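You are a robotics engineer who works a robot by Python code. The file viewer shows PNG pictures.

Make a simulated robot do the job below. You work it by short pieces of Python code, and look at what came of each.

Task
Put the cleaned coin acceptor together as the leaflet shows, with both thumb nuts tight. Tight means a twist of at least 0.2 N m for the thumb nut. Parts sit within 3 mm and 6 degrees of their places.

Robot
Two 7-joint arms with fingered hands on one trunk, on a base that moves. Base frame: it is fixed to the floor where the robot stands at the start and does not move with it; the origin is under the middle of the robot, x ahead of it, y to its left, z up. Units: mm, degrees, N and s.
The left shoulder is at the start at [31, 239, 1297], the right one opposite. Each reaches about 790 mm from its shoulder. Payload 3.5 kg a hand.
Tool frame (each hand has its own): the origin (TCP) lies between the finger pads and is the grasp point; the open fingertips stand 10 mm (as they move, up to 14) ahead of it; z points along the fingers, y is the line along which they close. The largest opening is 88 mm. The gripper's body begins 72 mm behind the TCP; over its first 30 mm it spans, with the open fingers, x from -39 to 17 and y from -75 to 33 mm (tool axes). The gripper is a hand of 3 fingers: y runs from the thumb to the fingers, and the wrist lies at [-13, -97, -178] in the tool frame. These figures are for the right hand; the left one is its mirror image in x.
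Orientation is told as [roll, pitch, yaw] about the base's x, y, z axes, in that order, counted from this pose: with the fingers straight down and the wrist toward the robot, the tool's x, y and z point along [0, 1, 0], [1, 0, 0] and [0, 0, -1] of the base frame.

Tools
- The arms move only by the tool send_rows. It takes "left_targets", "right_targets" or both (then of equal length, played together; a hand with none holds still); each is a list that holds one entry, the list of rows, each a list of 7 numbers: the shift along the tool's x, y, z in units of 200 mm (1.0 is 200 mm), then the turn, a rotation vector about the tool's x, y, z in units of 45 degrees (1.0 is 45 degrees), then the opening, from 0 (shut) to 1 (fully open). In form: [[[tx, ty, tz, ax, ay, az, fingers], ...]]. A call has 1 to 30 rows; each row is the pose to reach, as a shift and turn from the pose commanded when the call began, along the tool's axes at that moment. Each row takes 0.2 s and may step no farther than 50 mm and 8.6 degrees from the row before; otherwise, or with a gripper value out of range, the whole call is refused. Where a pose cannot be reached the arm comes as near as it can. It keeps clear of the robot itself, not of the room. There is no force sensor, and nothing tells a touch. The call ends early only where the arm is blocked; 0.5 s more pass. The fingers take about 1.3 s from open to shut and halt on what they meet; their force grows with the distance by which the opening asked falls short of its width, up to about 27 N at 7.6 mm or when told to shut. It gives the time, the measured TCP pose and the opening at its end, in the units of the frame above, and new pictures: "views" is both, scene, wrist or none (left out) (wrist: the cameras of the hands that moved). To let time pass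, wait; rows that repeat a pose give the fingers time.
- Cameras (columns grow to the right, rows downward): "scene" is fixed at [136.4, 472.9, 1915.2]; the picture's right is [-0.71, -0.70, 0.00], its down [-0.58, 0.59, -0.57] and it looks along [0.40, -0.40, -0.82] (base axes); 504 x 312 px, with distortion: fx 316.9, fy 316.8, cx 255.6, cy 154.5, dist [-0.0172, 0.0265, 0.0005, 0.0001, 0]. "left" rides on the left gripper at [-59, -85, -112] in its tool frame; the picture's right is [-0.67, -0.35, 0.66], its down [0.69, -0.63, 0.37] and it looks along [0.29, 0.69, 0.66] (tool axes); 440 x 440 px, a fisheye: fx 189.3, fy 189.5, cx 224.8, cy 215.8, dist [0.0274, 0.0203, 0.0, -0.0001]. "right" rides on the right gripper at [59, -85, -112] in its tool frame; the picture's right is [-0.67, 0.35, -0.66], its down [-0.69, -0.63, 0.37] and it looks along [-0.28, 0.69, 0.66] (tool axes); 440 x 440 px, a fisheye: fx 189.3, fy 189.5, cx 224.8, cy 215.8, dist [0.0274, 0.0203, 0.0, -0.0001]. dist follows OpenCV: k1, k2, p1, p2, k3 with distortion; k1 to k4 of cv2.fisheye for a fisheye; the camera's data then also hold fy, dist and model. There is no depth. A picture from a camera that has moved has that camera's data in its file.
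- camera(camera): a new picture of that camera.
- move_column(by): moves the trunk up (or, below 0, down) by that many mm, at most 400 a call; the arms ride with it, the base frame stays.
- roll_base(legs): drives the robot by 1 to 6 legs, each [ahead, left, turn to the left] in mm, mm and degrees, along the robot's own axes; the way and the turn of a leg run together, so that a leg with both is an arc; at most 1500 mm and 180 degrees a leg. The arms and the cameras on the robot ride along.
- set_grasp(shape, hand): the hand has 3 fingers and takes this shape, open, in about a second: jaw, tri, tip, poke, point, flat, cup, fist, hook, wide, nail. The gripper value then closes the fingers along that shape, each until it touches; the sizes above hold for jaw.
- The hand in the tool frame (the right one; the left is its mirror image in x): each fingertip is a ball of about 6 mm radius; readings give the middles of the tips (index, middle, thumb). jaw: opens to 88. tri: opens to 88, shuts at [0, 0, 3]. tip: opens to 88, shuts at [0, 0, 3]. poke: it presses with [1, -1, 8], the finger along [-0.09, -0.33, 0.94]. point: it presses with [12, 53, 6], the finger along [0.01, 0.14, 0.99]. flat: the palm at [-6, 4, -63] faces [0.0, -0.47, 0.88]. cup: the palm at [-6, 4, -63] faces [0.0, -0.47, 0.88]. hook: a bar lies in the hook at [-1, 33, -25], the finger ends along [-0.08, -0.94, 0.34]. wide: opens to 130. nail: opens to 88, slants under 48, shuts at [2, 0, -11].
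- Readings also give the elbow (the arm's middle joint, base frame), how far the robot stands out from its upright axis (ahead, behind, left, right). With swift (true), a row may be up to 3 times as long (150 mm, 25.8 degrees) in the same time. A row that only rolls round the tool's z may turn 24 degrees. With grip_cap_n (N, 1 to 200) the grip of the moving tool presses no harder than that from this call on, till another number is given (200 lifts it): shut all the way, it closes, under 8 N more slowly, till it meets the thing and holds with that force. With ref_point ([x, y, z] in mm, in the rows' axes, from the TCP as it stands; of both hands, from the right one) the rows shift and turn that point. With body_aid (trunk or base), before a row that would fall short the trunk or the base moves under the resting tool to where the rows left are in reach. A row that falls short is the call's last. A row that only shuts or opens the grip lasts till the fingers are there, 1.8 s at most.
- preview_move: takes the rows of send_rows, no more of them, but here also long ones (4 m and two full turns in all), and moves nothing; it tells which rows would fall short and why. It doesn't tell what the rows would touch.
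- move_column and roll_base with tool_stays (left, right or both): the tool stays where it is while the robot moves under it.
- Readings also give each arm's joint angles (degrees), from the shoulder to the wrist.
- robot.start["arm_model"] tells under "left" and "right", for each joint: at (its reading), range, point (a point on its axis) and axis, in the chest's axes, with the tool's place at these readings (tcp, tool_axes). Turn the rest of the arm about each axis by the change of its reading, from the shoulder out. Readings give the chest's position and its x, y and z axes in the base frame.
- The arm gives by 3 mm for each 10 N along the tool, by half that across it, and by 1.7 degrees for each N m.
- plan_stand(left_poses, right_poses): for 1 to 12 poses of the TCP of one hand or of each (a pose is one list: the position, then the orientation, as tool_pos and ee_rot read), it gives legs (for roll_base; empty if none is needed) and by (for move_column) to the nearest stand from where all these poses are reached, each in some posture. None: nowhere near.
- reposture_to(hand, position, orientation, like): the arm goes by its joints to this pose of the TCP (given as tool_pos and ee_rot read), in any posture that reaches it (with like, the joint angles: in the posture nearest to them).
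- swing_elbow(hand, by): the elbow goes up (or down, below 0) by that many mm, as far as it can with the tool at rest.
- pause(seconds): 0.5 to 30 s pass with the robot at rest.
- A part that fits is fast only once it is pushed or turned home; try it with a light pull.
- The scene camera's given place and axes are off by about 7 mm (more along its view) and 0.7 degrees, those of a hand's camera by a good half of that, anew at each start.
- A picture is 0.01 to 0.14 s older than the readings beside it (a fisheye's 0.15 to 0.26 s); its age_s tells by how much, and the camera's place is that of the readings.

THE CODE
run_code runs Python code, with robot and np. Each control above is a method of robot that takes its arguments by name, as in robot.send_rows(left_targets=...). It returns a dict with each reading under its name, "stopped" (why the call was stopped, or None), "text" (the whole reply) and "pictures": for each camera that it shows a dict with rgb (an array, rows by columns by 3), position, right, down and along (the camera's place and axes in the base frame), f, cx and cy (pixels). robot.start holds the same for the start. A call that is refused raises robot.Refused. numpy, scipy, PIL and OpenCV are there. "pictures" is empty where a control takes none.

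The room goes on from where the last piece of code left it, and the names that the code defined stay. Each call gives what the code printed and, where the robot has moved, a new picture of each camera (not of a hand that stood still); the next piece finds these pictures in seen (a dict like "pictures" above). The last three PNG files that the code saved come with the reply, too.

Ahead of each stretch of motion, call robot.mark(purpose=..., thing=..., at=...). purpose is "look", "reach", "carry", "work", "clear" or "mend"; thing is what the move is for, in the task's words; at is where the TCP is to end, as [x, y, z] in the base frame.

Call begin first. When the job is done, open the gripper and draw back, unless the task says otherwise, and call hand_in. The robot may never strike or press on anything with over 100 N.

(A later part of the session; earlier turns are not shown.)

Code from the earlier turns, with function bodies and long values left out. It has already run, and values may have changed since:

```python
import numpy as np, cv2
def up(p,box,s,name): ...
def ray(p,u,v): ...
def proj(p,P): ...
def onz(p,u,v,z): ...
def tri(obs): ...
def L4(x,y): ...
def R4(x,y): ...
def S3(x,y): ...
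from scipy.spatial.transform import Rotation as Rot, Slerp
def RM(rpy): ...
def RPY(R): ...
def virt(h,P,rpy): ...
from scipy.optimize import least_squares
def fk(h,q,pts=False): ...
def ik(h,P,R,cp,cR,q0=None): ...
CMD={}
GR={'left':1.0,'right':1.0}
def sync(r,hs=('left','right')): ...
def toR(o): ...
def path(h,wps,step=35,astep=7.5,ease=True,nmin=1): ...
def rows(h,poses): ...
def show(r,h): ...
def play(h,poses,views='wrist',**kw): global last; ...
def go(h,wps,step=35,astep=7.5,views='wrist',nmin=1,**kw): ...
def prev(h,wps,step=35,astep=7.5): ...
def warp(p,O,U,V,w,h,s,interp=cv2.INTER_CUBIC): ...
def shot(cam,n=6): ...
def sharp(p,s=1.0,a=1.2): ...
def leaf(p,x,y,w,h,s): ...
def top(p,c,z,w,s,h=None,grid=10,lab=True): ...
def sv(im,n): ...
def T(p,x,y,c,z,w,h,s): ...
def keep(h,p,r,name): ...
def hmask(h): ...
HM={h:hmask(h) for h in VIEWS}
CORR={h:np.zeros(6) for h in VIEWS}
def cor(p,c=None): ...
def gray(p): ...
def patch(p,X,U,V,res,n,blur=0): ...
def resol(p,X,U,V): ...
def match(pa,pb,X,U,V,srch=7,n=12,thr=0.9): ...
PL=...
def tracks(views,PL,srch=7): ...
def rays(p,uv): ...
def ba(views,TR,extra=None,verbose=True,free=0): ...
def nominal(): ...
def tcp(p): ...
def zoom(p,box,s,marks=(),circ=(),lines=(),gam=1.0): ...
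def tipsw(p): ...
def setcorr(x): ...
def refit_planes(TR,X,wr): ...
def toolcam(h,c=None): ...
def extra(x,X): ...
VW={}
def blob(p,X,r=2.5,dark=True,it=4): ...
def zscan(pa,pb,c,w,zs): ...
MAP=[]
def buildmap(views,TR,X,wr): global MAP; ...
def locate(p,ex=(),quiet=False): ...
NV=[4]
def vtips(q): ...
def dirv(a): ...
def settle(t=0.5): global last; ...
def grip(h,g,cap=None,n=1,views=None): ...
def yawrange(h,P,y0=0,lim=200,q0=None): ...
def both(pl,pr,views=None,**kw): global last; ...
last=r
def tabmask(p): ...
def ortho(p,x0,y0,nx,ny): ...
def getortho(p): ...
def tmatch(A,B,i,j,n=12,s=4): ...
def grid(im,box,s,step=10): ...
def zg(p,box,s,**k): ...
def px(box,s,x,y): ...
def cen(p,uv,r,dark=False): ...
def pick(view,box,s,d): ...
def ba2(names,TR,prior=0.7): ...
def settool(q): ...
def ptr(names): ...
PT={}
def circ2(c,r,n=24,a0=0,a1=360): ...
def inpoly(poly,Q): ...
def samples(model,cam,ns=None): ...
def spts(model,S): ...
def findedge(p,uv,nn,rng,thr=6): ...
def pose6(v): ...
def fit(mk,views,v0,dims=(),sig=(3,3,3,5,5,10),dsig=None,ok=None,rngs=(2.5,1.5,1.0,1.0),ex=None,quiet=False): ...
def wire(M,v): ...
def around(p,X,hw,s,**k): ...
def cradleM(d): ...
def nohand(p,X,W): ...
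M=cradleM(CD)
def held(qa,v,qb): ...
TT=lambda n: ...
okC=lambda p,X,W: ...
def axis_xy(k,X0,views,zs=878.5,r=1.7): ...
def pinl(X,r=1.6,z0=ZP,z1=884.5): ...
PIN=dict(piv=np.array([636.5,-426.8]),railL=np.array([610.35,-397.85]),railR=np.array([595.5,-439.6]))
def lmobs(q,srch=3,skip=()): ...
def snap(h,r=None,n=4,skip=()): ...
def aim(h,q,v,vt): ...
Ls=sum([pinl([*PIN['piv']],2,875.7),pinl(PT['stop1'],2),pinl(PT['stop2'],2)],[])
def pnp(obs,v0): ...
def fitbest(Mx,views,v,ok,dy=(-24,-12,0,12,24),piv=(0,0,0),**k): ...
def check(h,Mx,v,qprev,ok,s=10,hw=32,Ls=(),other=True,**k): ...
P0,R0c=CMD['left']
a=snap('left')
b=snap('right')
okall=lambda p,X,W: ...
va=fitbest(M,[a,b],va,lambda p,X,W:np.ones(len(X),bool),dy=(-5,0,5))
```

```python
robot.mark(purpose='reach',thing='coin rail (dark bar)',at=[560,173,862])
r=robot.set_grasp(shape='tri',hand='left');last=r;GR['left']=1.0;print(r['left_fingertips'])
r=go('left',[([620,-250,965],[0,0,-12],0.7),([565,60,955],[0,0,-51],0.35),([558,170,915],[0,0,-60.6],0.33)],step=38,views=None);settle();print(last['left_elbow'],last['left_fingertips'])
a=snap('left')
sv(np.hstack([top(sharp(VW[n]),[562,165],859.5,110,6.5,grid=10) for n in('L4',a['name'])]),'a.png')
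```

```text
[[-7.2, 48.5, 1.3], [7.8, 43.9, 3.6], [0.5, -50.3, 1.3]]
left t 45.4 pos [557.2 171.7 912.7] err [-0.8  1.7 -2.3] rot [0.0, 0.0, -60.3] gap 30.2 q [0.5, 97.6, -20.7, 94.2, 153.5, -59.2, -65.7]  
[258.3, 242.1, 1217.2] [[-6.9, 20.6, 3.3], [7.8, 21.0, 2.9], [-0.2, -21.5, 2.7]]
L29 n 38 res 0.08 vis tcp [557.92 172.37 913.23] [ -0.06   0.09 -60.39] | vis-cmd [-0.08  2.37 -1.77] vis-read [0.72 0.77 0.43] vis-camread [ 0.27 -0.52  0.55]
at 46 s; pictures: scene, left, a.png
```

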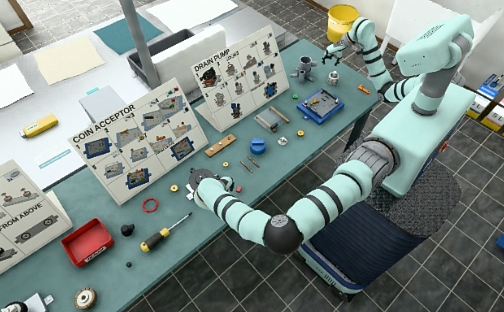

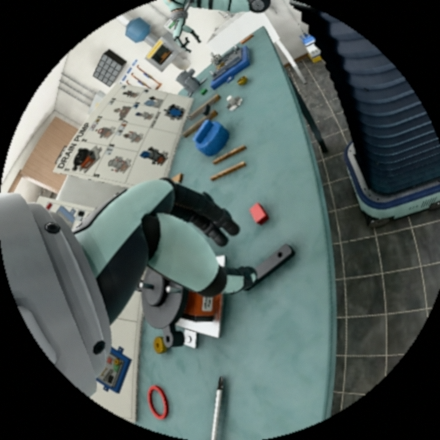

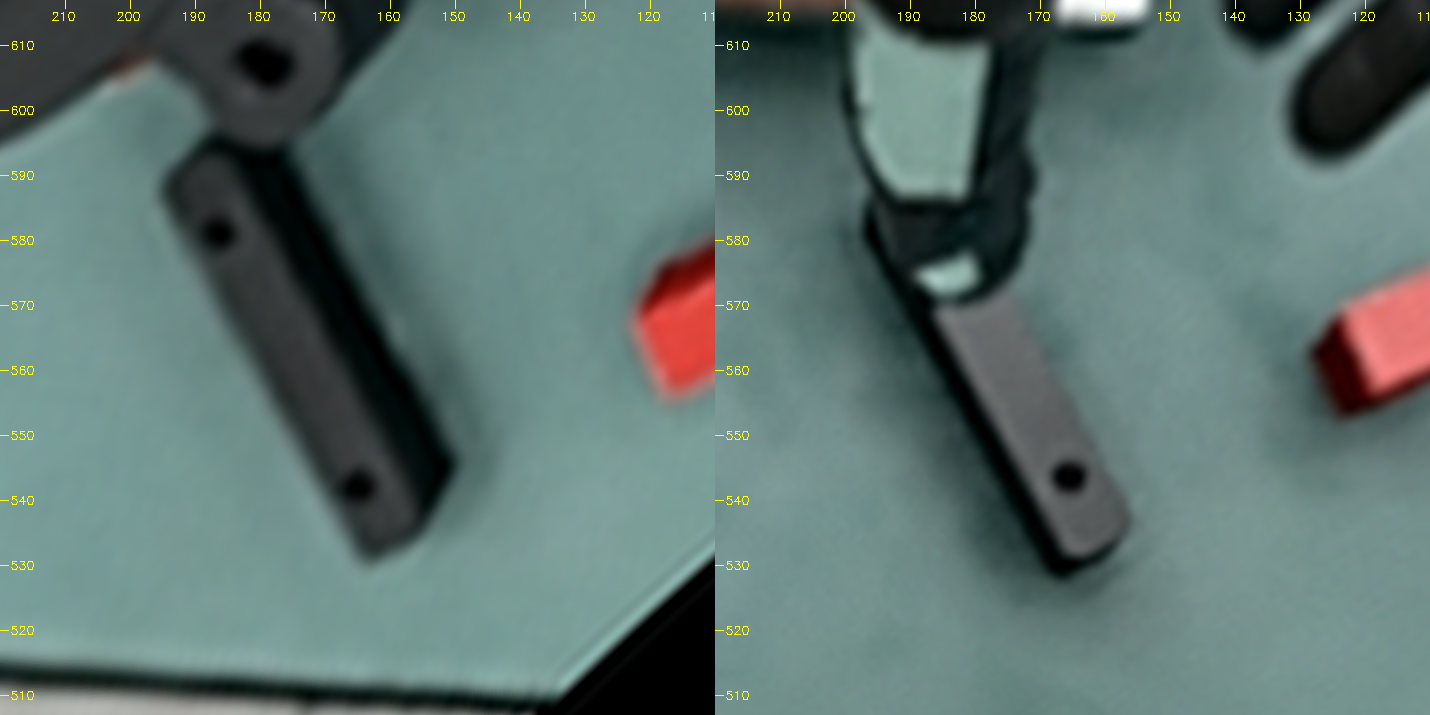

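```python
def barM(d):
    H,L,W,hs,hr=d;c=1.2
    o=[(L-c,-W),(L,-W+c),(L,W-c),(L-c,W),(-L+c,W),(-L,W-c),(-L,-W+c),(-L+c,-W)]
    return dict(out=np.array(o),H=H,holes=[(hs,0,hr),(-hs,0,hr)])
a29=a
okR=lambda p,X,W:((X[:,0]<2) if p['name']==a29['name'] else (X[:,0]<28))
v=fit(barM,[VW['L4'],a],[562.5,176,859.8,0,0,29],dims=[11,33,5.7,22.2,2.45],sig=(3,3,.5,.01,.01,3),dsig=[.5,2,1,.3,.5],ok=okR)
RD=v[6:];MR=barM(RD)
v=fit(lambda d:MR,[a],v[:6],sig=(3,3,.05,.01,.01,3),ok=okR);vR=v
sv(np.hstack([around(p,v[:3],36,9,lines=wire(MR,v),gam=.7) for p in (VW['L4'],a)]),'b.png')
print(np.linalg.norm(PIN['railL']-PIN['railR']))
```

```text
fit [562.13 175.5  859.1   -0.     0.    28.9    9.42  33.02   6.1   21.6    2.13] 
  sd [0.15 0.09 0.07 0.01 0.01 0.17 0.13 0.23 0.05 0.16 0.11] n [140, 83] med px 0.111
fit [562.48 175.77 859.1   -0.     0.    28.75] 
  sd [0.11 0.1  0.05 0.01 0.01 0.31] n [82] med px 0.11399999999999999
44.3123571929998
at 46 s; pictures: b.png
```

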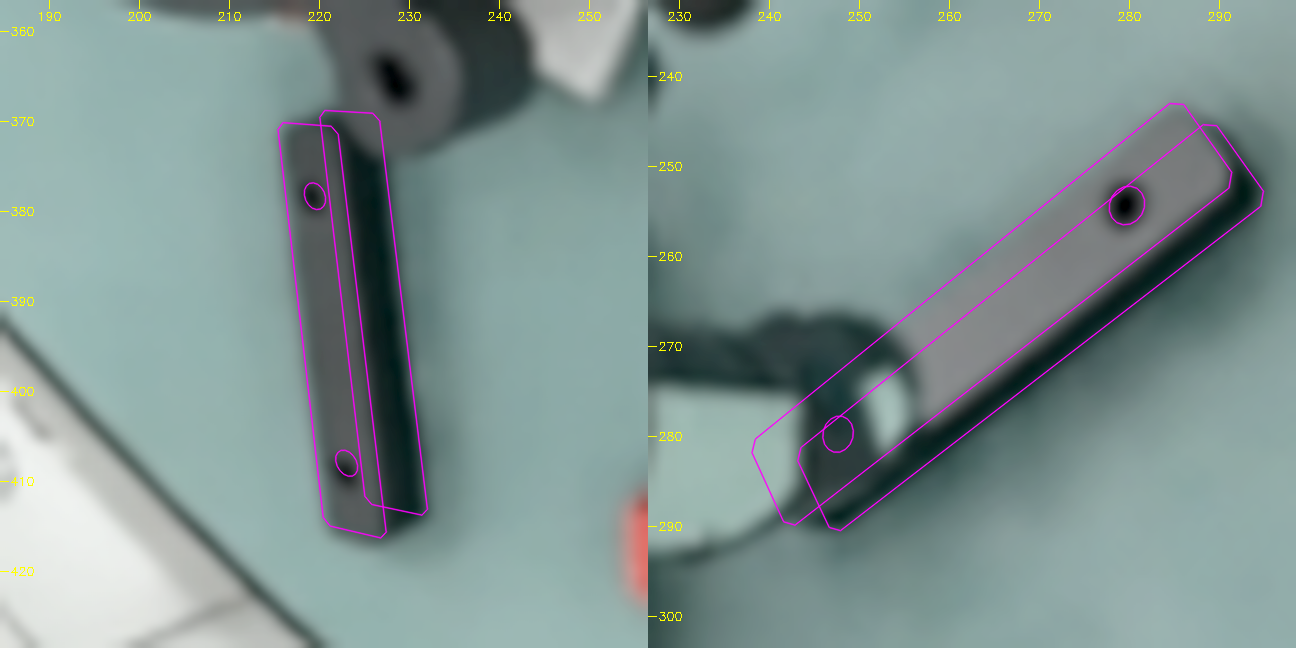

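```python
MR=barM([9.8,33,6.1,22.0,2.3])
def tocmd(h,q,P,rpy):
    """command that brings the seen tool pose to P, rpy"""
    Pc,Rc=CMD[h];return np.array(P,float)-(q['TP']-Pc),toR(rpy)@q['TR'].T@Rc
Pn,Rn=tocmd('left',a,[562.4,175.7,861.3],[0,0,-61.2])
r=go('left',[(Pn+[0,0,22],Rn,0.3),(Pn,Rn,0.3)],step=16,views=None)
r=grip('left',0.0,cap=8);r=settle(1.0);show(r,'left');print(r['left_fingertips'])
a=snap('left');aG=a
okR1=lambda p,X,W:(X[:,0]<-9) if p['hand']=='left' else (np.abs(X[:,0])>13)|(X[:,2]>-1)
v=fit(lambda d:MR,[a],vR,sig=(3,3,.2,1,1,5),ok=okR1);vG=v
sv(around(a,v[:3],45,10,lines=wire(MR,v),gam=.6,circ=[(t,6) for t in vtips(a)]),'b.png')
t,R=pose6(v);print('tips in part frame',[R.T@(x_-t) for x_ in vtips(a)])
```

```text
left t 47.2 pos [563.2 173.6 861.3] err [ 0.72  0.27 -1.77] rot [-0.1, -0.2, -61.4] gap 26.3 q [6.0, 87.5, -25.2, 88.4, 145.6, -61.4, -65.7]  
left t 48.8 pos [563.2 173.6 861.6] err [ 0.72  0.27 -1.47] rot [0.0, -0.1, -61.4] gap 8.5 q [5.9, 87.6, -25.2, 88.5, 145.6, -61.3, -65.7]  
   tips [[-6.8, 10.0, 3.8], [8.6, 10.6, 2.8], [0.4, -11.0, 1.8]]
left t 49.8 pos [563.2 173.7 861.5] err [ 0.72  0.37 -1.57] rot [0.0, -0.1, -61.4] gap 9.2 q [5.9, 87.6, -25.2, 88.5, 145.6, -61.3, -65.7]  
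[[-6.6, 8.6, 2.4], [7.0, 10.0, 3.0], [0.4, -11.0, 1.8]]
L30 n 28 res 0.12 vis tcp [564.22 173.85 861.57] [ -0.04   0.01 -61.51] | vis-cmd [ 1.74  0.52 -1.5 ] vis-read [1.02 0.15 0.07] vis-camread [ 1.1  -0.87  1.22]
fit [561.26 177.89 859.09  -0.12   1.71  30.84] 
  sd [0.38 0.58 0.2  0.91 1.12 1.86] n [38] med px 0.159
tips in part frame [array([ -6.48, -13.31,  -0.14]), array([  7.06, -15.27,  -0.34]), array([1.3 , 5.98, 0.73])]
at 50 s; pictures: scene, left, b.png
```

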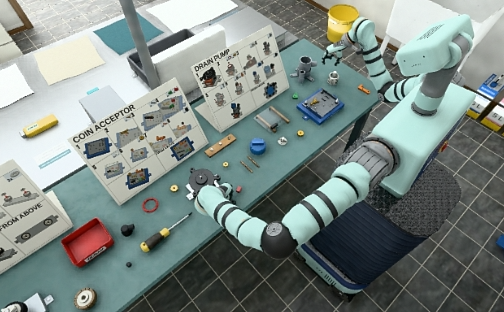

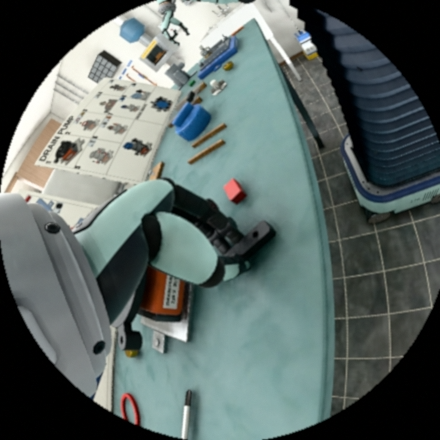

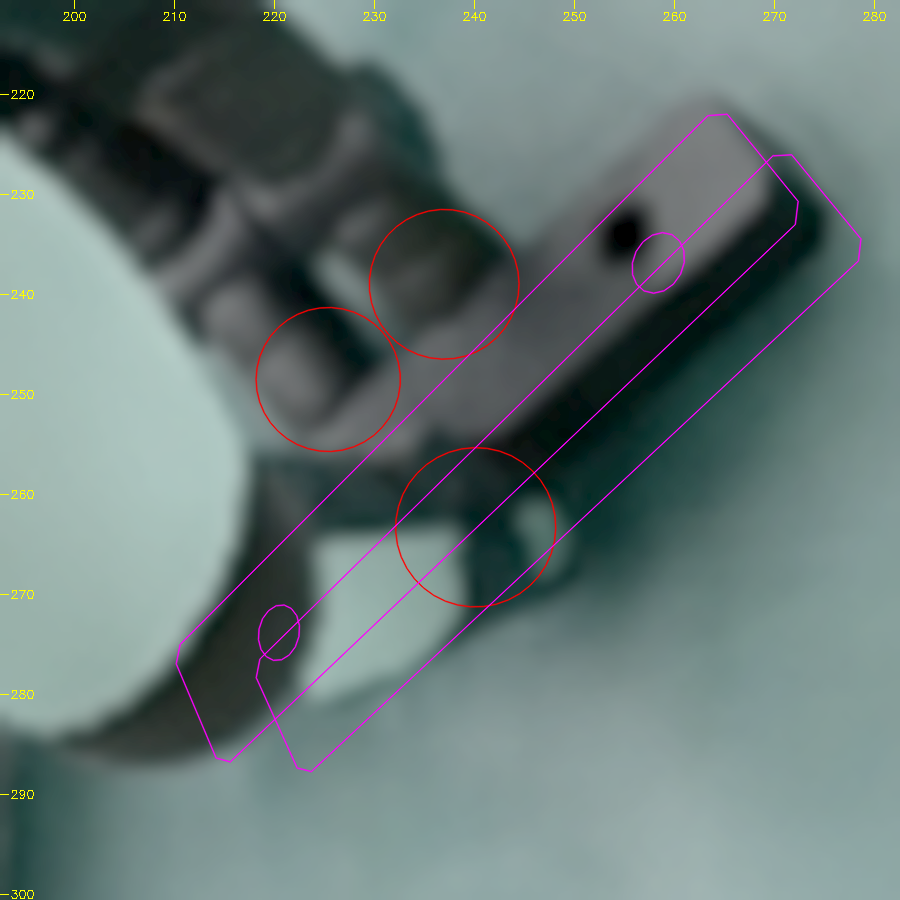

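```python
Xh=onz(a,255.2,233.7,859.1);v=np.r_[Xh+22*dirv(26),0,0,26]
okR1=lambda p,X,W:((X[:,0]<-12)|((X[:,0]<-4)&(X[:,1]>4))|((X[:,0]<10)&(X[:,1]<-4)&(X[:,2]>-1)&(np.abs(np.abs(X[:,0])-7)>30))) if p['hand']=='left' else (np.abs(X[:,0])>13)|(X[:,2]>-1)
vG=fit(lambda d:MR,[a],v,sig=(3,3,.2,1,1,5),ok=okR1)
t,R=pose6(vG);print('tips in part frame',[R.T@(x_-t) for x_ in vtips(a)])
robot.mark(purpose='carry',thing='coin rail (dark bar)',at=[603,-419,889])
r=go('left',[(CMD['left'][0]+[0,0,30],None)],step=10,views=None);settle();print(last['left_fingertips'])
a=snap('left');v=held(TT(aG['name']),vG,TT(a['name']));print(v)
v=fit(lambda d:MR,[a],v,sig=(2,2,.5,3,3,5),ok=okR1);vRl=v
sv(np.hstack([around(q,w[:3],36,10,lines=wire(MR,w),gam=.6) for q,w in((aG,vG),(a,v))]),'b.png')
```

```text
fit [564.27 173.42 859.14   1.4    1.54  26.71] 
  sd [0.16 0.19 0.2  0.73 0.86 0.74] n [66] med px 0.129
tips in part frame [array([-6.19, -8.39,  0.07]), array([ 7.46, -9.37, -0.15]), array([ 0.18, 11.43,  0.36])]
left t 51.0 pos [562.2 174.1 892.5] err [-0.28  0.77 -0.57] rot [0.0, 0.0, -61.4] gap 9.2 q [4.0, 92.1, -22.4, 91.0, 149.0, -62.0, -64.4]  
[[-6.6, 8.6, 2.4], [7.0, 10.0, 3.0], [0.4, -11.0, 1.8]]
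L31 n 30 res 0.09 vis tcp [563.49 173.68 892.01] [ -0.03   0.06 -61.37] | vis-cmd [ 1.01  0.35 -1.07] vis-read [ 1.39 -0.52 -0.19] vis-camread [ 0.56 -2.87  1.18]
[563.54 173.26 889.58   1.46   1.53  26.85]
fit [563.92 173.02 888.94   2.2    2.41  26.47] 
  sd [0.33 0.34 0.69 0.56 0.91 0.7 ] n [69] med px 0.144
at 51 s; pictures: scene, left, b.png
```

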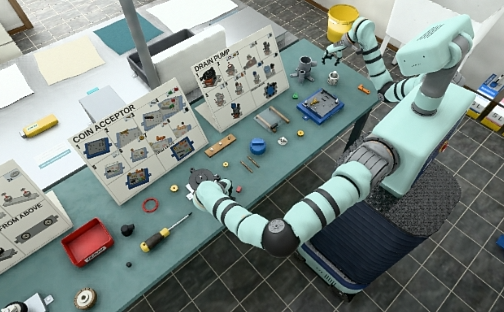

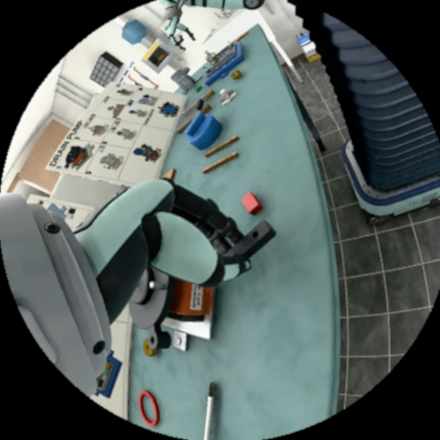

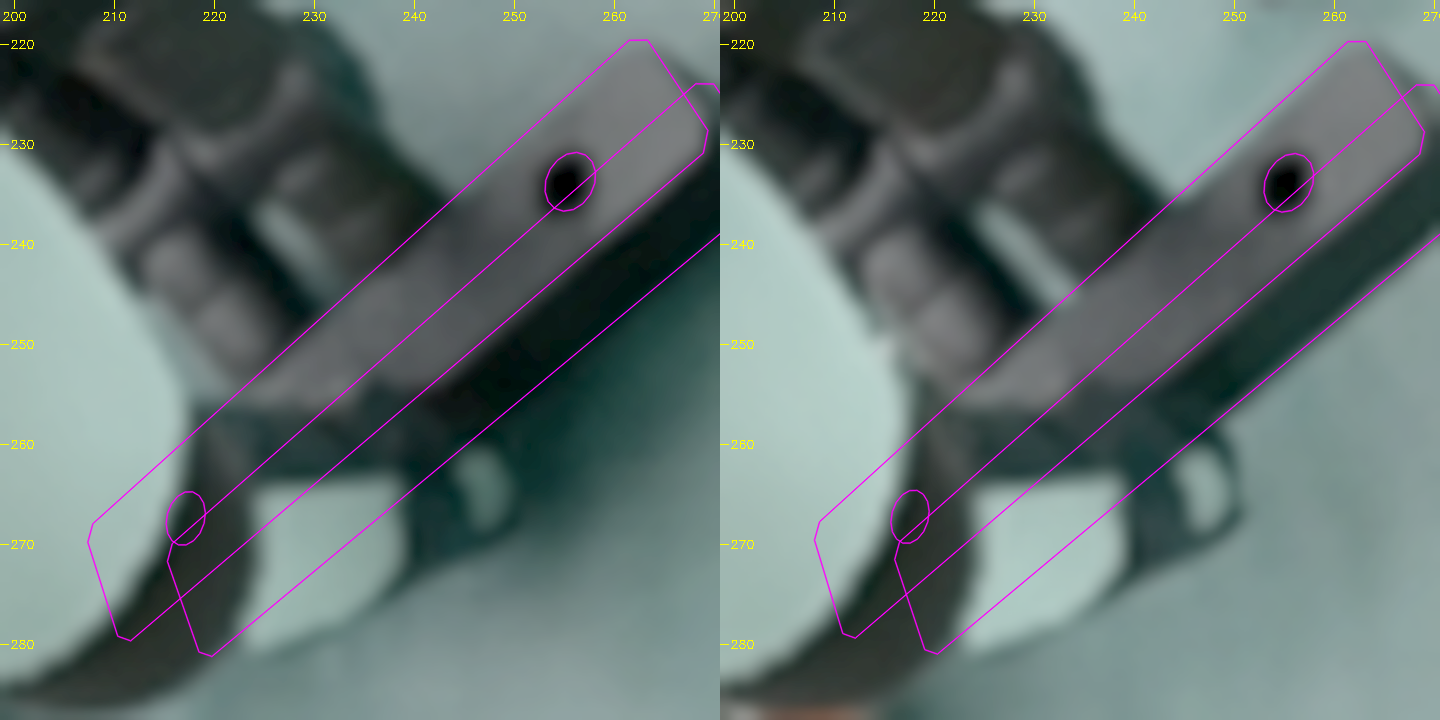

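```python
def inhand(q,v):
    t,R=pose6(v);return q['TR'].T@(t-q['TP']),q['TR'].T@R
def toolfor(ih,vt):
    t,R=pose6(vt);Rt=R@ih[1].T;return t-Rt@ih[0],Rt
ih=inhand(aG,np.r_[vG[:3],0.7,0.7,vG[5]])
railT=np.r_[(PIN['railL']+PIN['railR'])/2+[0.4,0],886,0,0,70.4]
Pt,Rt=toolfor(ih,railT+[0,0,13.5,0,0,0]);Pt=Pt-[0.5,-0.3,-1.5];print(Pt,RPY(Rt))
r=go('left',[([563,130,940],[0,0,-58]),([590,-250,955],[0,0,-28]),(Pt+[-2,25,35],Rt),(Pt+[0,0,14],Rt),(Pt,Rt)],step=32,views=None);settle()
a0=a;a=snap('left',skip=('railL','railR'));b=snap('right',skip=('railL','railR'))
v=held(TT(aG['name']),vG,TT(a['name']));print(v)
okR2=lambda p,X,W:((X[:,0]<-12)|((X[:,0]<-4)&(X[:,1]>4))) if p['hand']=='left' else (np.abs(X[:,0])>13)
va=fitbest(MR,[a,b],v,okR2,dy=(-2,0,2))
Ls=pinl(PIN['railL'],2,876)+pinl(PIN['railR'],2,876)
sv(np.hstack([around(q,va[:3],40,9,lines=wire(MR,va)+Ls,gam=.6) for q in(a,b)]),'b.png');print(last['left_fingertips'])
```

```text
[ 602.45 -418.17  903.43] [  0.64  -0.71 -17.82]
left t 56.8 pos [ 601.1 -418.   902.1] err [-1.35  0.17 -1.33] rot [0.8, -0.7, -18.1] gap 8.7 q [66.1, 10.2, -69.0, 99.3, 59.1, -109.8, 109.5]  
L32 n 48 res 0.06 vis tcp [ 601.06 -418.64  902.15] [  0.78  -0.53 -17.91] | vis-cmd [-1.39 -0.47 -1.28] vis-read [-0.04 -0.54 -0.05] vis-camread [ 0.47 -2.07  1.23]
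   lm {'post': [0.1, 0.1], 'tabR': [0.0, 0.0], 'stud2': [-0.4, -0.7], 'cFR': [0.6, 0.1]}
R33 n 78 res 0.07 vis tcp [ 689.11 -578.7   981.15] [ 0.18  0.02 35.02] | vis-cmd [-0.89 -3.7   1.15] vis-read [ 0.41 -0.1   0.45] vis-camread [0.67 0.45 0.5 ]
   lm {'post': [0.0, 0.0], 'tabR': [-0.1, 0.1], 'grL': [-0.0, -0.0], 'grR': [0.1, 0.3], 'gh1': [-0.0, -0.0], 'gh2': [-0.0, 0.1], 'cFR': [0.1, -0.2]}
[ 601.43 -418.89  899.72    0.89    0.7    70.31]
scores [np.float64(1.35), np.float64(1.33), np.float64(1.3)] best [ 601.84 -418.26  899.4     1.62   -2.01   70.34]
[[-6.6, 8.6, 2.4], [7.0, 10.0, 3.0], [0.4, -11.0, 1.8]]
at 57 s; pictures: scene, left, b.png
```

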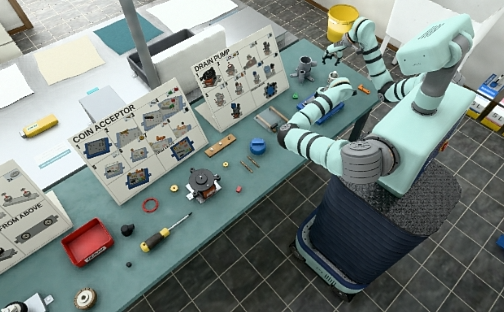

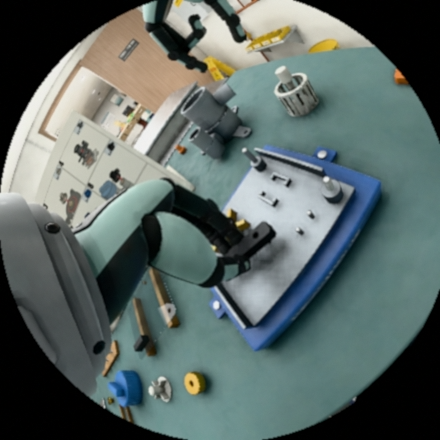

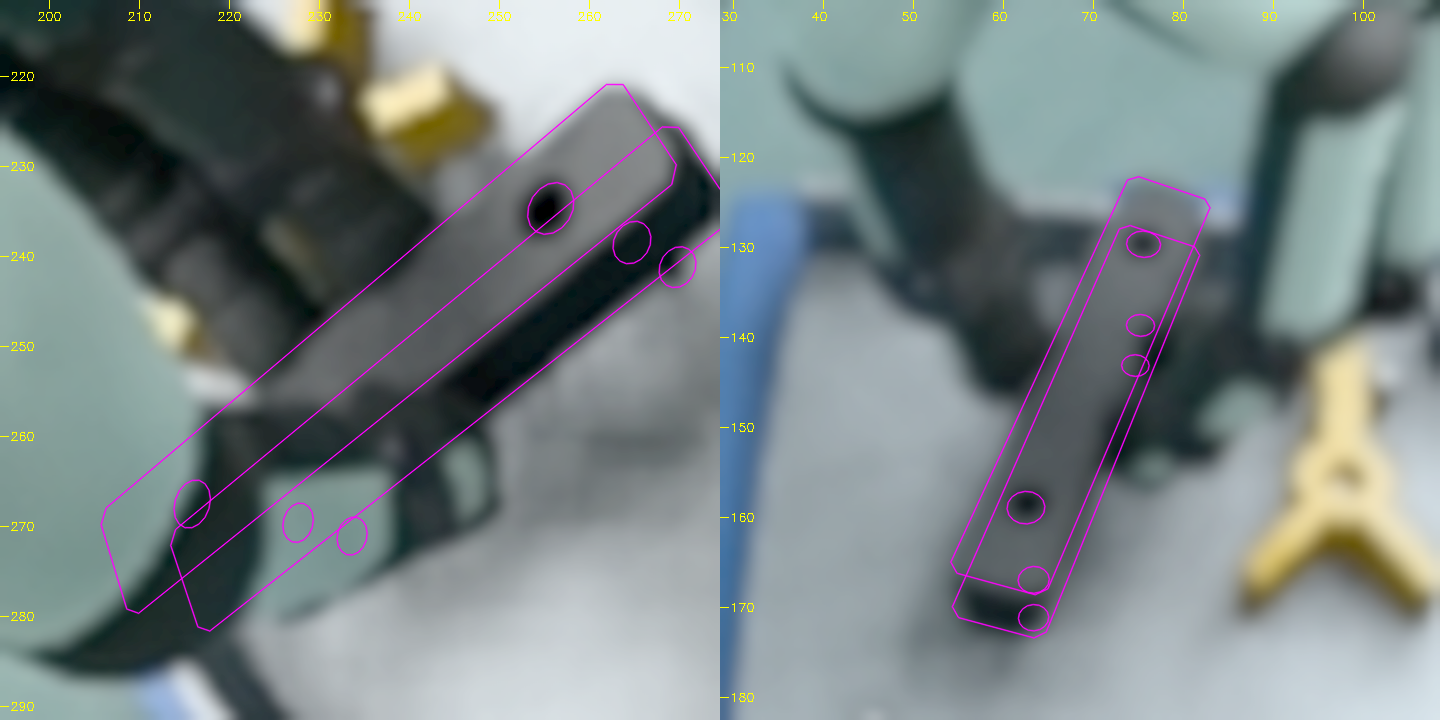

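```python
PYAW=-3.2;PC=np.array([612.5,-445.5,0]);PRm=Rot.from_euler('z',PYAW,degrees=True).as_matrix()
def pw(x,y,z): return PC+PRm@np.array([x,y,z],float)
def pf(X_): return PRm.T@(np.array(X_,float)-PC)
print({k:pf(v_) for k,v_ in PT.items()})
for n in('L11','R12','R3','L27'): pass
def ptop(p,z,s=7,c=(0,0),w=200,h=160):
    im=warp(p,pw(c[0]+h/2,c[1]+w/2,z),PRm@[0,-1,0],PRm@[-1,0,0],w,h,s,cv2.INTER_LANCZOS4).copy()
    for x_ in range(int(np.ceil((c[0]-h/2)/10))*10,int(c[0]+h/2),10):
        r_=int((c[0]+h/2-x_)*s);cv2.line(im,(0,r_),(8,r_),(255,255,0),1);cv2.putText(im,str(x_),(10,r_+4),0,0.4,(255,255,0),1)
    for y_ in range(int(np.ceil((c[1]-w/2)/10))*10,int(c[1]+w/2),10):
        c_=int((c[1]+w/2-y_)*s);cv2.line(im,(c_,0),(c_,8),(255,255,0),1);cv2.putText(im,str(y_),(c_-10,20),0,0.4,(255,255,0),1)
    return im
sv(ptop(VW['L27'],876),'a.png');sv(ptop(VW['R28'],876),'b.png')
```

```text
{'post': array([ 43.44, -52.21, 907.8 ]), 'tabR': array([  1.41, -97.43, 855.2 ]), 'tabL': array([  1.56,  97.63, 855.94]), 'stud2': array([-43.36, -53.94, 900.86]), 'piv': array([ 23.19,  19.85, 885.39]), 'stop2': array([ 16.27,  40.33, 884.3 ]), 'railL': array([ -4.43,  47.97, 884.01]), 'railR': array([-17.13,   5.32, 884.59]), 'grL': array([-36.89, -15.93, 884.6 ]), 'grR': array([-36.84, -31.02, 884.37]), 'gh1': array([122.15,  44.23, 860.05]), 'gh2': array([127.38,  30.23, 860.06]), 'cFR': array([-55.25, -67.19, 875.32]), 'stop1': array([ 31.1 ,  39.43, 884.5 ])}
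at 57 s; pictures: a.png, b.png
```

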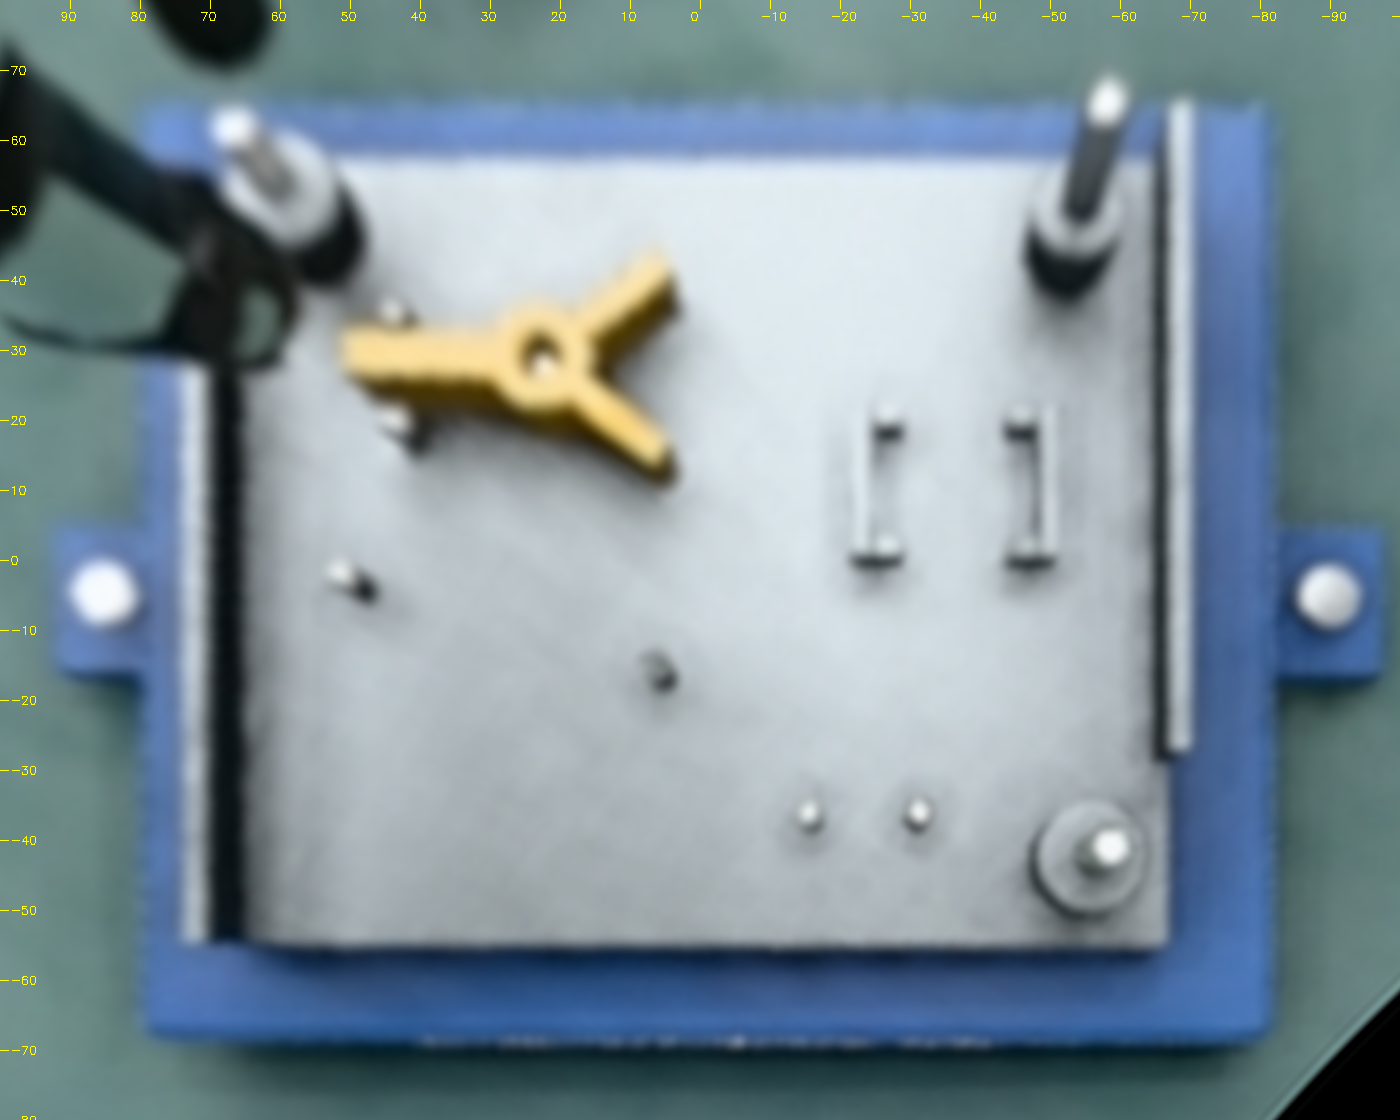

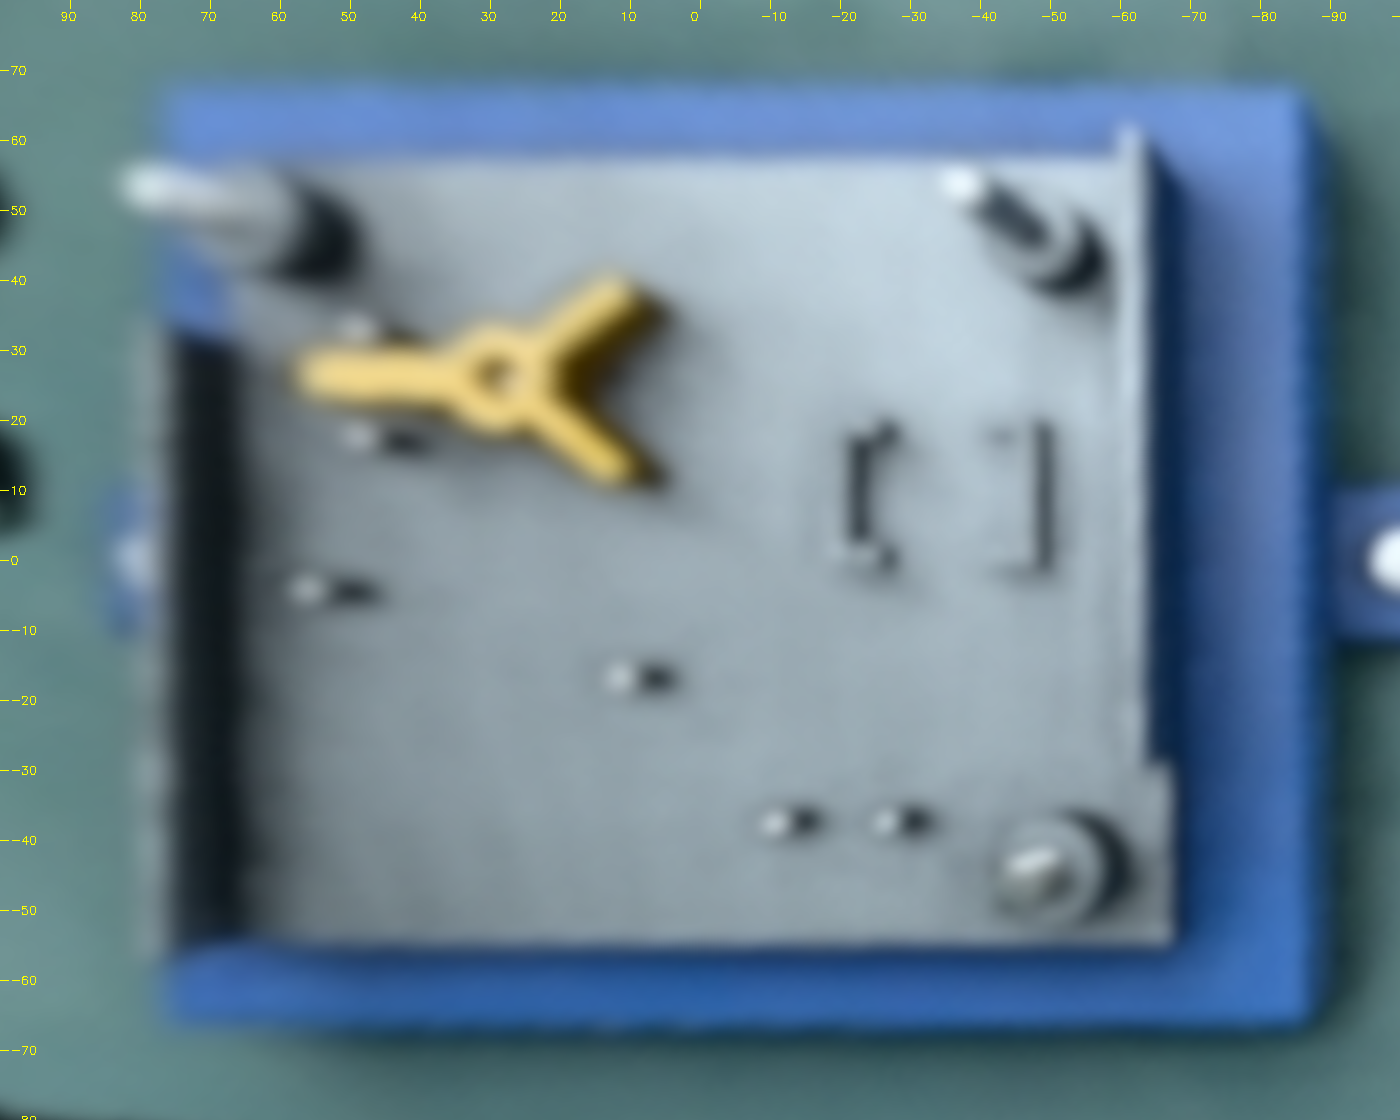

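```python
ED={'front':['x',-55,876,-62,60],'back':['x',57.5,876,-40,40],'rshort':['y',-67,876,-52,-33],'rwall':['y',-67,889,-25,52],'lwin':['y',64.5,889,-52,28],
    'bback':['x',69,869,-78,78],'bright':['y',-83,869,-62,64],'bfront':['x',-67,869,-78,78],'bleft':['y',83,869,-62,64]}
def epts(e,c=None):
    ax,o,z,a0,a1=e
    if c is not None:o,z=c
    s=np.arange(a0,a1+.1,3.);L=np.c_[np.full(len(s),o),s,np.full(len(s),z)] if ax=='x' else np.c_[s,np.full(len(s),o),np.full(len(s),z)]
    return L@PRm.T+PC,PRm@([0,1.,0] if ax=='x' else [1.,0,0])
def eobs(q,rng=1.5,skip=()):
    o=[];cam=pf(q['position'])
    for k,e in ED.items():
        if k in skip: continue
        if k=='bfront' and cam[0]<-67 or k=='bright' and cam[1]<-83 or k=='bleft' and cam[1]>83 or k=='bback' and cam[0]>69 or k=='lwin' and cam[1]>50: continue
        if k=='bleft' and cam[1]<67-(cam[2]-889)*0.7 or k=='bright' and cam[1]>-67+(cam[2]-889)*0.7: continue
        X_,T_=epts(e);uv=proj(q,X_);m=(uv.min(1)>4)&(uv.max(1)<435);m&=HM[q['hand']][uv[:,1].astype(int).clip(0,439),uv[:,0].astype(int).clip(0,439)]>0
        tt=proj(q,X_+.1*T_)-uv;nn=np.c_[tt[:,1],-tt[:,0]];nn/=np.linalg.norm(nn,axis=1)[:,None];off,w=findedge(q,uv,nn,rng,thr=8);m&=w>0
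        if m.sum()<4: continue
        m&=np.abs(off-np.median(off[m]))<0.5
        if m.sum()>=4: o.append((k,m,(uv+nn*off[:,None])[m],nn[m],np.sqrt(4/m.sum())))
    return o
for rng in(3,1.5,1):
    obs={n:eobs(VW[n],rng) for n in('L11','R12','R3','L27','R28','L13','L21','R2')}
    for k,e in ED.items():
        ob=[(VW[n],o) for n in obs for o in obs[n] if o[0]==k]
        f=lambda c:np.concatenate([((proj(q,epts(e,c)[0][o[1]])-o[2])*o[3]).sum(1)*o[4]/.2 for q,o in ob]+[(c-np.array(e[1:3]))/2])
        s=least_squares(f,e[1:3],loss='soft_l1');e[1:3]=s.x.tolist()
        if rng==1: print(k,s.x,{q['name']:float(np.mean(((proj(q,epts(e)[0][o[1]])-o[2])*o[3]).sum(1)).round(2)) for q,o in ob})
```

```text
front [-55.13 875.45] {'L11': -0.01, 'R12': -0.03, 'R3': -0.08, 'L27': -0.03, 'R28': 0.06, 'L13': 0.21, 'L21': -0.09, 'R2': -0.07}
back [ 56.98 876.37] {'L11': -0.04, 'R12': -0.05, 'R3': 0.03, 'L27': 0.02, 'R28': 0.0, 'L13': 0.05, 'L21': -0.04, 'R2': 0.06}
rshort [-67.12 875.17] {'L11': -0.2, 'R12': -0.03, 'R3': 0.19, 'L27': -0.01, 'R28': 0.07, 'L13': 0.01, 'L21': -0.01, 'R2': 0.23}
rwall [-67.37 887.35] {'L11': -0.35, 'R12': 0.02, 'L27': -0.07, 'R28': 0.05, 'L13': 0.02, 'L21': 0.06, 'R2': 0.73}
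lwin [ 64.32 887.78] {'L11': 0.03, 'R12': 0.16, 'R3': 0.01, 'L27': 0.09, 'R28': 0.24, 'L13': -0.0, 'L21': -0.63, 'R2': 0.05}
bback [ 70.79 867.73] {'L11': -0.04, 'R12': -0.03, 'R3': 0.03, 'L27': -0.01, 'R28': 0.08, 'L13': -0.03, 'L21': 0.05, 'R2': -0.05}
bright [-80.02 877.52] {'L11': 0.05, 'R3': -0.03, 'L27': -0.25, 'L13': 0.03, 'L21': 0.06, 'R2': 0.26}
bfront [-67.98 871.1 ] {'L11': -0.83, 'R12': 0.11, 'R3': -0.16, 'L27': 0.2, 'R28': 0.19, 'L13': 0.24}
bleft [ 83.91 868.1 ] {'R3': -0.02, 'L27': 0.01, 'R2': 0.02}
at 57 s; pictures: none, as the robot has not moved
```

```python
for k in('bright','bfront'): ED.pop(k)
def leafobs(q,srch):
    Xs=[];uv=[]
    for nm,Y,ns in MAP:
        u=proj(q,Y)
        if not(0<u[0]<439 and 0<u[1]<439) or HM[q['hand']][int(u[1]),int(u[0])]==0: continue
        U_,V_=PL[nm][1:3];r0=np.log(resol(q,Y,U_,V_))
        ref=min(ns,key=lambda n:np.abs(np.log(resol(VW[n],Y,U_,V_))-r0+0.2).sum())
        m=match(VW[ref],q,Y,U_,V_,srch)
        if m is not None: Xs.append(Y);uv.append(m)
    return np.array(Xs).reshape(-1,3),np.array(uv).reshape(-1,2)
def locate2(p,skip=(),edges=True):
    q=locate(p,quiet=True);d=q['d'];Xs,uv=leafobs(q,2);lw=0.12*max(1,np.sqrt(len(Xs)/40))
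    for rng in(2,1.2):
        o=lmobs(q,skip=skip);eo=eobs(q,rng,skip) if edges else []
        def f(d):
            c=cor(p,CORR[p['hand']]+d)
            return np.concatenate([(proj(c,Xs)-uv).ravel()/lw,d/[.12,.12,.12,1.2,1.2,1.2]]+[(proj(c,Y)-u)/0.17 for k,Y,u in o]+[((proj(c,epts(ED[e[0]])[0][e[1]])-e[2])*e[3]).sum(1)*e[4]/0.22 for e in eo])
        s=least_squares(f,d,loss='soft_l1');d=s.x;q=cor(p,CORR[p['hand']]+d)
    q['d']=d;settool(q);VW[q['name']]=q
    print(q['name'],'n',len(Xs),'vis tcp',q['TP'],RPY(q['TR']),'| vis-cmd',q['TP']-p['cmd'][0],'vis-read',q['TP']-p['P'])
    print('   lm',{k:np.round(proj(q,Y)-m,1).tolist() for k,Y,m in o},{e[0]:float(((proj(q,epts(ED[e[0]])[0][e[1]])-e[2])*e[3]).sum(1).mean().round(1)) for e in eo})
    return q
SKIP=set(['railL','railR'])
def snap(h,r=None,n=4,skip=(),edges=True):
    NV[0]+=1;p=keep(h,shot(h,n),r or last,h[0].upper()+str(NV[0]));return locate2(p,SKIP|set(skip),edges)
a=locate2(a,SKIP);b=locate2(b,SKIP)
va=fit(lambda d:barM([9.8,33,6.1,d[0],2.3]),[a,b],va,dims=[22.],dsig=[.2],ok=okR2,rngs=(1,1),sig=(2,2,2,2,2,3))[:6]
t,R=pose6(va);print([t+R@[s*22,0,-9.8] for s in(1,-1)],PIN)
```

```text
L32 n 48 vis tcp [ 601.11 -418.58  902.05] [  0.78  -0.56 -17.92] | vis-cmd [-1.34 -0.41 -1.38] vis-read [ 0.01 -0.48 -0.15]
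   lm {'post': [0.1, -0.0], 'tabR': [0.1, -0.1], 'stud2': [-0.4, -0.9], 'cFR': [0.7, 0.0]} {'front': 0.1, 'back': 0.2, 'rshort': -0.0, 'rwall': 0.2, 'bback': -1.2, 'bleft': -0.1}
R33 n 78 vis tcp [ 689.02 -578.71  981.15] [ 0.18  0.02 35.02] | vis-cmd [-0.98 -3.71  1.15] vis-read [ 0.32 -0.11  0.45]
   lm {'post': [0.1, 0.0], 'tabR': [-0.1, 0.1], 'grL': [0.0, -0.0], 'grR': [0.1, 0.3], 'gh1': [-0.0, -0.0], 'gh2': [0.0, 0.1], 'cFR': [0.1, -0.2]} {'front': 0.0, 'back': 0.1, 'rshort': 0.0, 'rwall': -0.0, 'lwin': 0.1, 'bback': 0.1}
fit [ 601.74 -418.37  899.51    1.7    -2.46   70.52   21.58] 
  sd [0.07 0.1  0.12 0.56 0.27 0.16 0.14] n [62, 86] med px 0.201
[array([ 608.93, -397.15,  890.67]), array([ 594.27, -438.59,  888.78])] {'piv': array([ 636.5, -426.8]), 'railL': array([ 610.35, -397.85]), 'railR': array([ 595.5, -439.6])}
at 57 s; pictures: none, as the robot has not moved
```

```python
railT=np.r_[(PIN['railL']+PIN['railR'])/2+[0.3,0],895.7,0.3,-0.3,70.4]
Pn,Rn=aim('left',a,va,railT)
r=go('left',[(Pn,Rn)],step=2.5,astep=2,views=None);settle()
a,va=check('left',MR,va,a,okR2,Ls=Ls,dy=(0,),s=9,hw=40)
t,R=pose6(va);print([t+R@[s*22,0,-9.8] for s in(1,-1)])
```

```text
left t 58.0 pos [ 603.  -419.7  898.8] err [-0.91 -1.28 -0.81] rot [-1.6, -2.1, -17.9] gap 8.7 q [65.0, 11.3, -69.3, 100.3, 55.9, -106.3, 109.1]  
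L34 n 49 vis tcp [ 602.85 -419.28  898.99] [ -1.55  -1.93 -17.88] | vis-cmd [-1.06 -0.87 -0.63] vis-read [-0.05  0.62  0.29]
   lm {'post': [-0.0, -0.4], 'tabR': [0.2, -0.1], 'stud2': [-0.5, -1.1], 'cFR': [0.6, -0.1]} {'front': 0.1, 'back': 0.2, 'rshort': 0.1, 'rwall': 0.1, 'bback': -1.2, 'bleft': -0.1}
R35 n 78 vis tcp [ 689.01 -578.86  981.16] [ 0.19  0.02 35.02] | vis-cmd [-0.99 -3.86  1.16] vis-read [ 0.31 -0.26  0.46]
   lm {'post': [0.0, 0.1], 'tabR': [-0.0, 0.1], 'grL': [-0.1, 0.1], 'grR': [0.2, 0.1], 'gh1': [-0.0, 0.0], 'gh2': [-0.0, -0.0], 'cFR': [0.2, -0.1]} {'front': 0.1, 'back': 0.0, 'rshort': 0.0, 'rwall': 0.0, 'lwin': 0.0, 'bback': 0.1}
expected [ 603.51 -419.18  896.45    0.26   -0.17   70.54]
scores [np.float64(1.28)] best [ 603.27 -419.    896.53    0.01    0.77   70.58]
tips [[-6.6, 8.6, 2.4], [7.0, 10.0, 3.0], [0.4, -11.0, 1.8]] 8.7
[array([ 610.53, -398.38,  886.43]), array([ 595.91, -439.87,  887.02])]
at 59 s; pictures: scene, b.png
```

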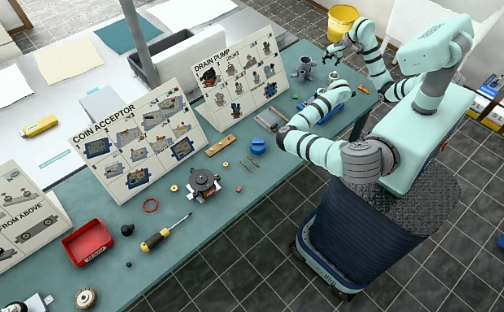

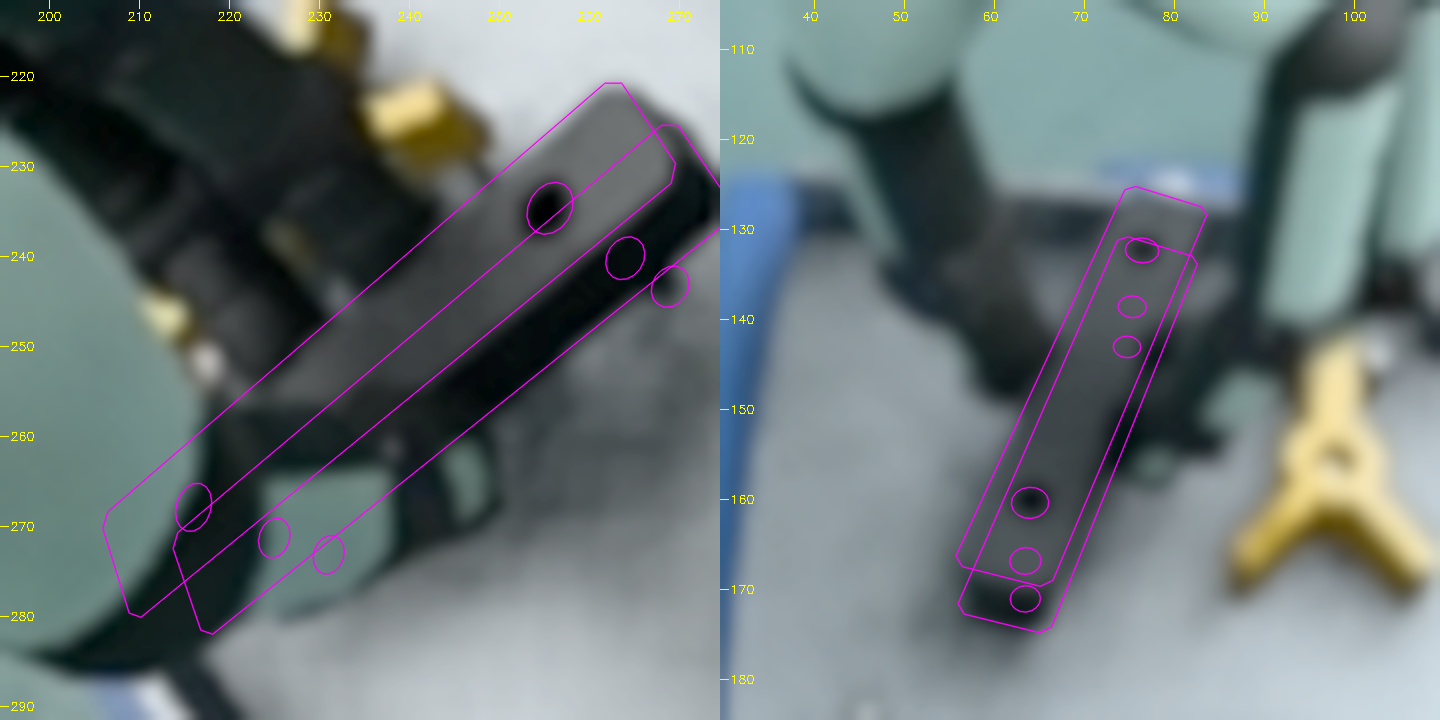

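```python
r=go('left',[(CMD['left'][0]+[0,0.35,-6],None)],step=2,views=None);settle()
a,va=check('left',MR,va,a,okR2,Ls=Ls,dy=(0,),s=9,hw=40)
t,R=pose6(va);print([t+R@[s*22,0,-9.8] for s in(1,-1)])
```

```text
left t 59.6 pos [ 603.6 -419.1  893. ] err [-0.31 -1.03 -0.61] rot [-1.6, -1.9, -17.8] gap 8.7 q [64.5, 11.4, -69.8, 99.9, 55.0, -105.3, 108.7]  
L36 n 49 vis tcp [ 603.19 -418.55  893.12] [ -1.57  -1.95 -17.85] | vis-cmd [-0.72 -0.49 -0.49] vis-read [-0.41  0.65 -0.08]
   lm {'post': [-0.2, -0.2], 'tabR': [0.1, -0.2], 'cFR': [0.9, -0.1]} {'front': 0.1, 'back': 0.1, 'rshort': 0.2, 'rwall': 0.2, 'bback': -1.1, 'bleft': -0.2}
R37 n 78 vis tcp [ 689.02 -578.7   981.22] [ 0.18  0.03 35.02] | vis-cmd [-0.98 -3.7   1.22] vis-read [ 0.32 -0.1   0.52]
   lm {'post': [0.0, 0.1], 'tabR': [-0.0, 0.1], 'grL': [0.0, 0.0], 'grR': [0.1, 0.2], 'gh1': [-0.0, 0.0], 'gh2': [-0.0, 0.0], 'cFR': [0.2, -0.2]} {'front': 0.1, 'back': 0.0, 'rshort': 0.0, 'rwall': -0.0, 'lwin': 0.0, 'bback': 0.1}
expected [ 603.6  -418.27  890.66   -0.01    0.79   70.61]
scores [np.float64(1.1)] best [ 603.45 -418.28  891.09    1.12    0.29   70.3 ]
tips [[-6.6, 8.6, 2.4], [7.0, 10.0, 3.0], [0.4, -11.0, 1.8]] 8.7
[array([ 610.67, -397.55,  881.18]), array([ 595.84, -438.97,  881.4 ])]
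at 60 s; pictures: scene, left, b.png
```

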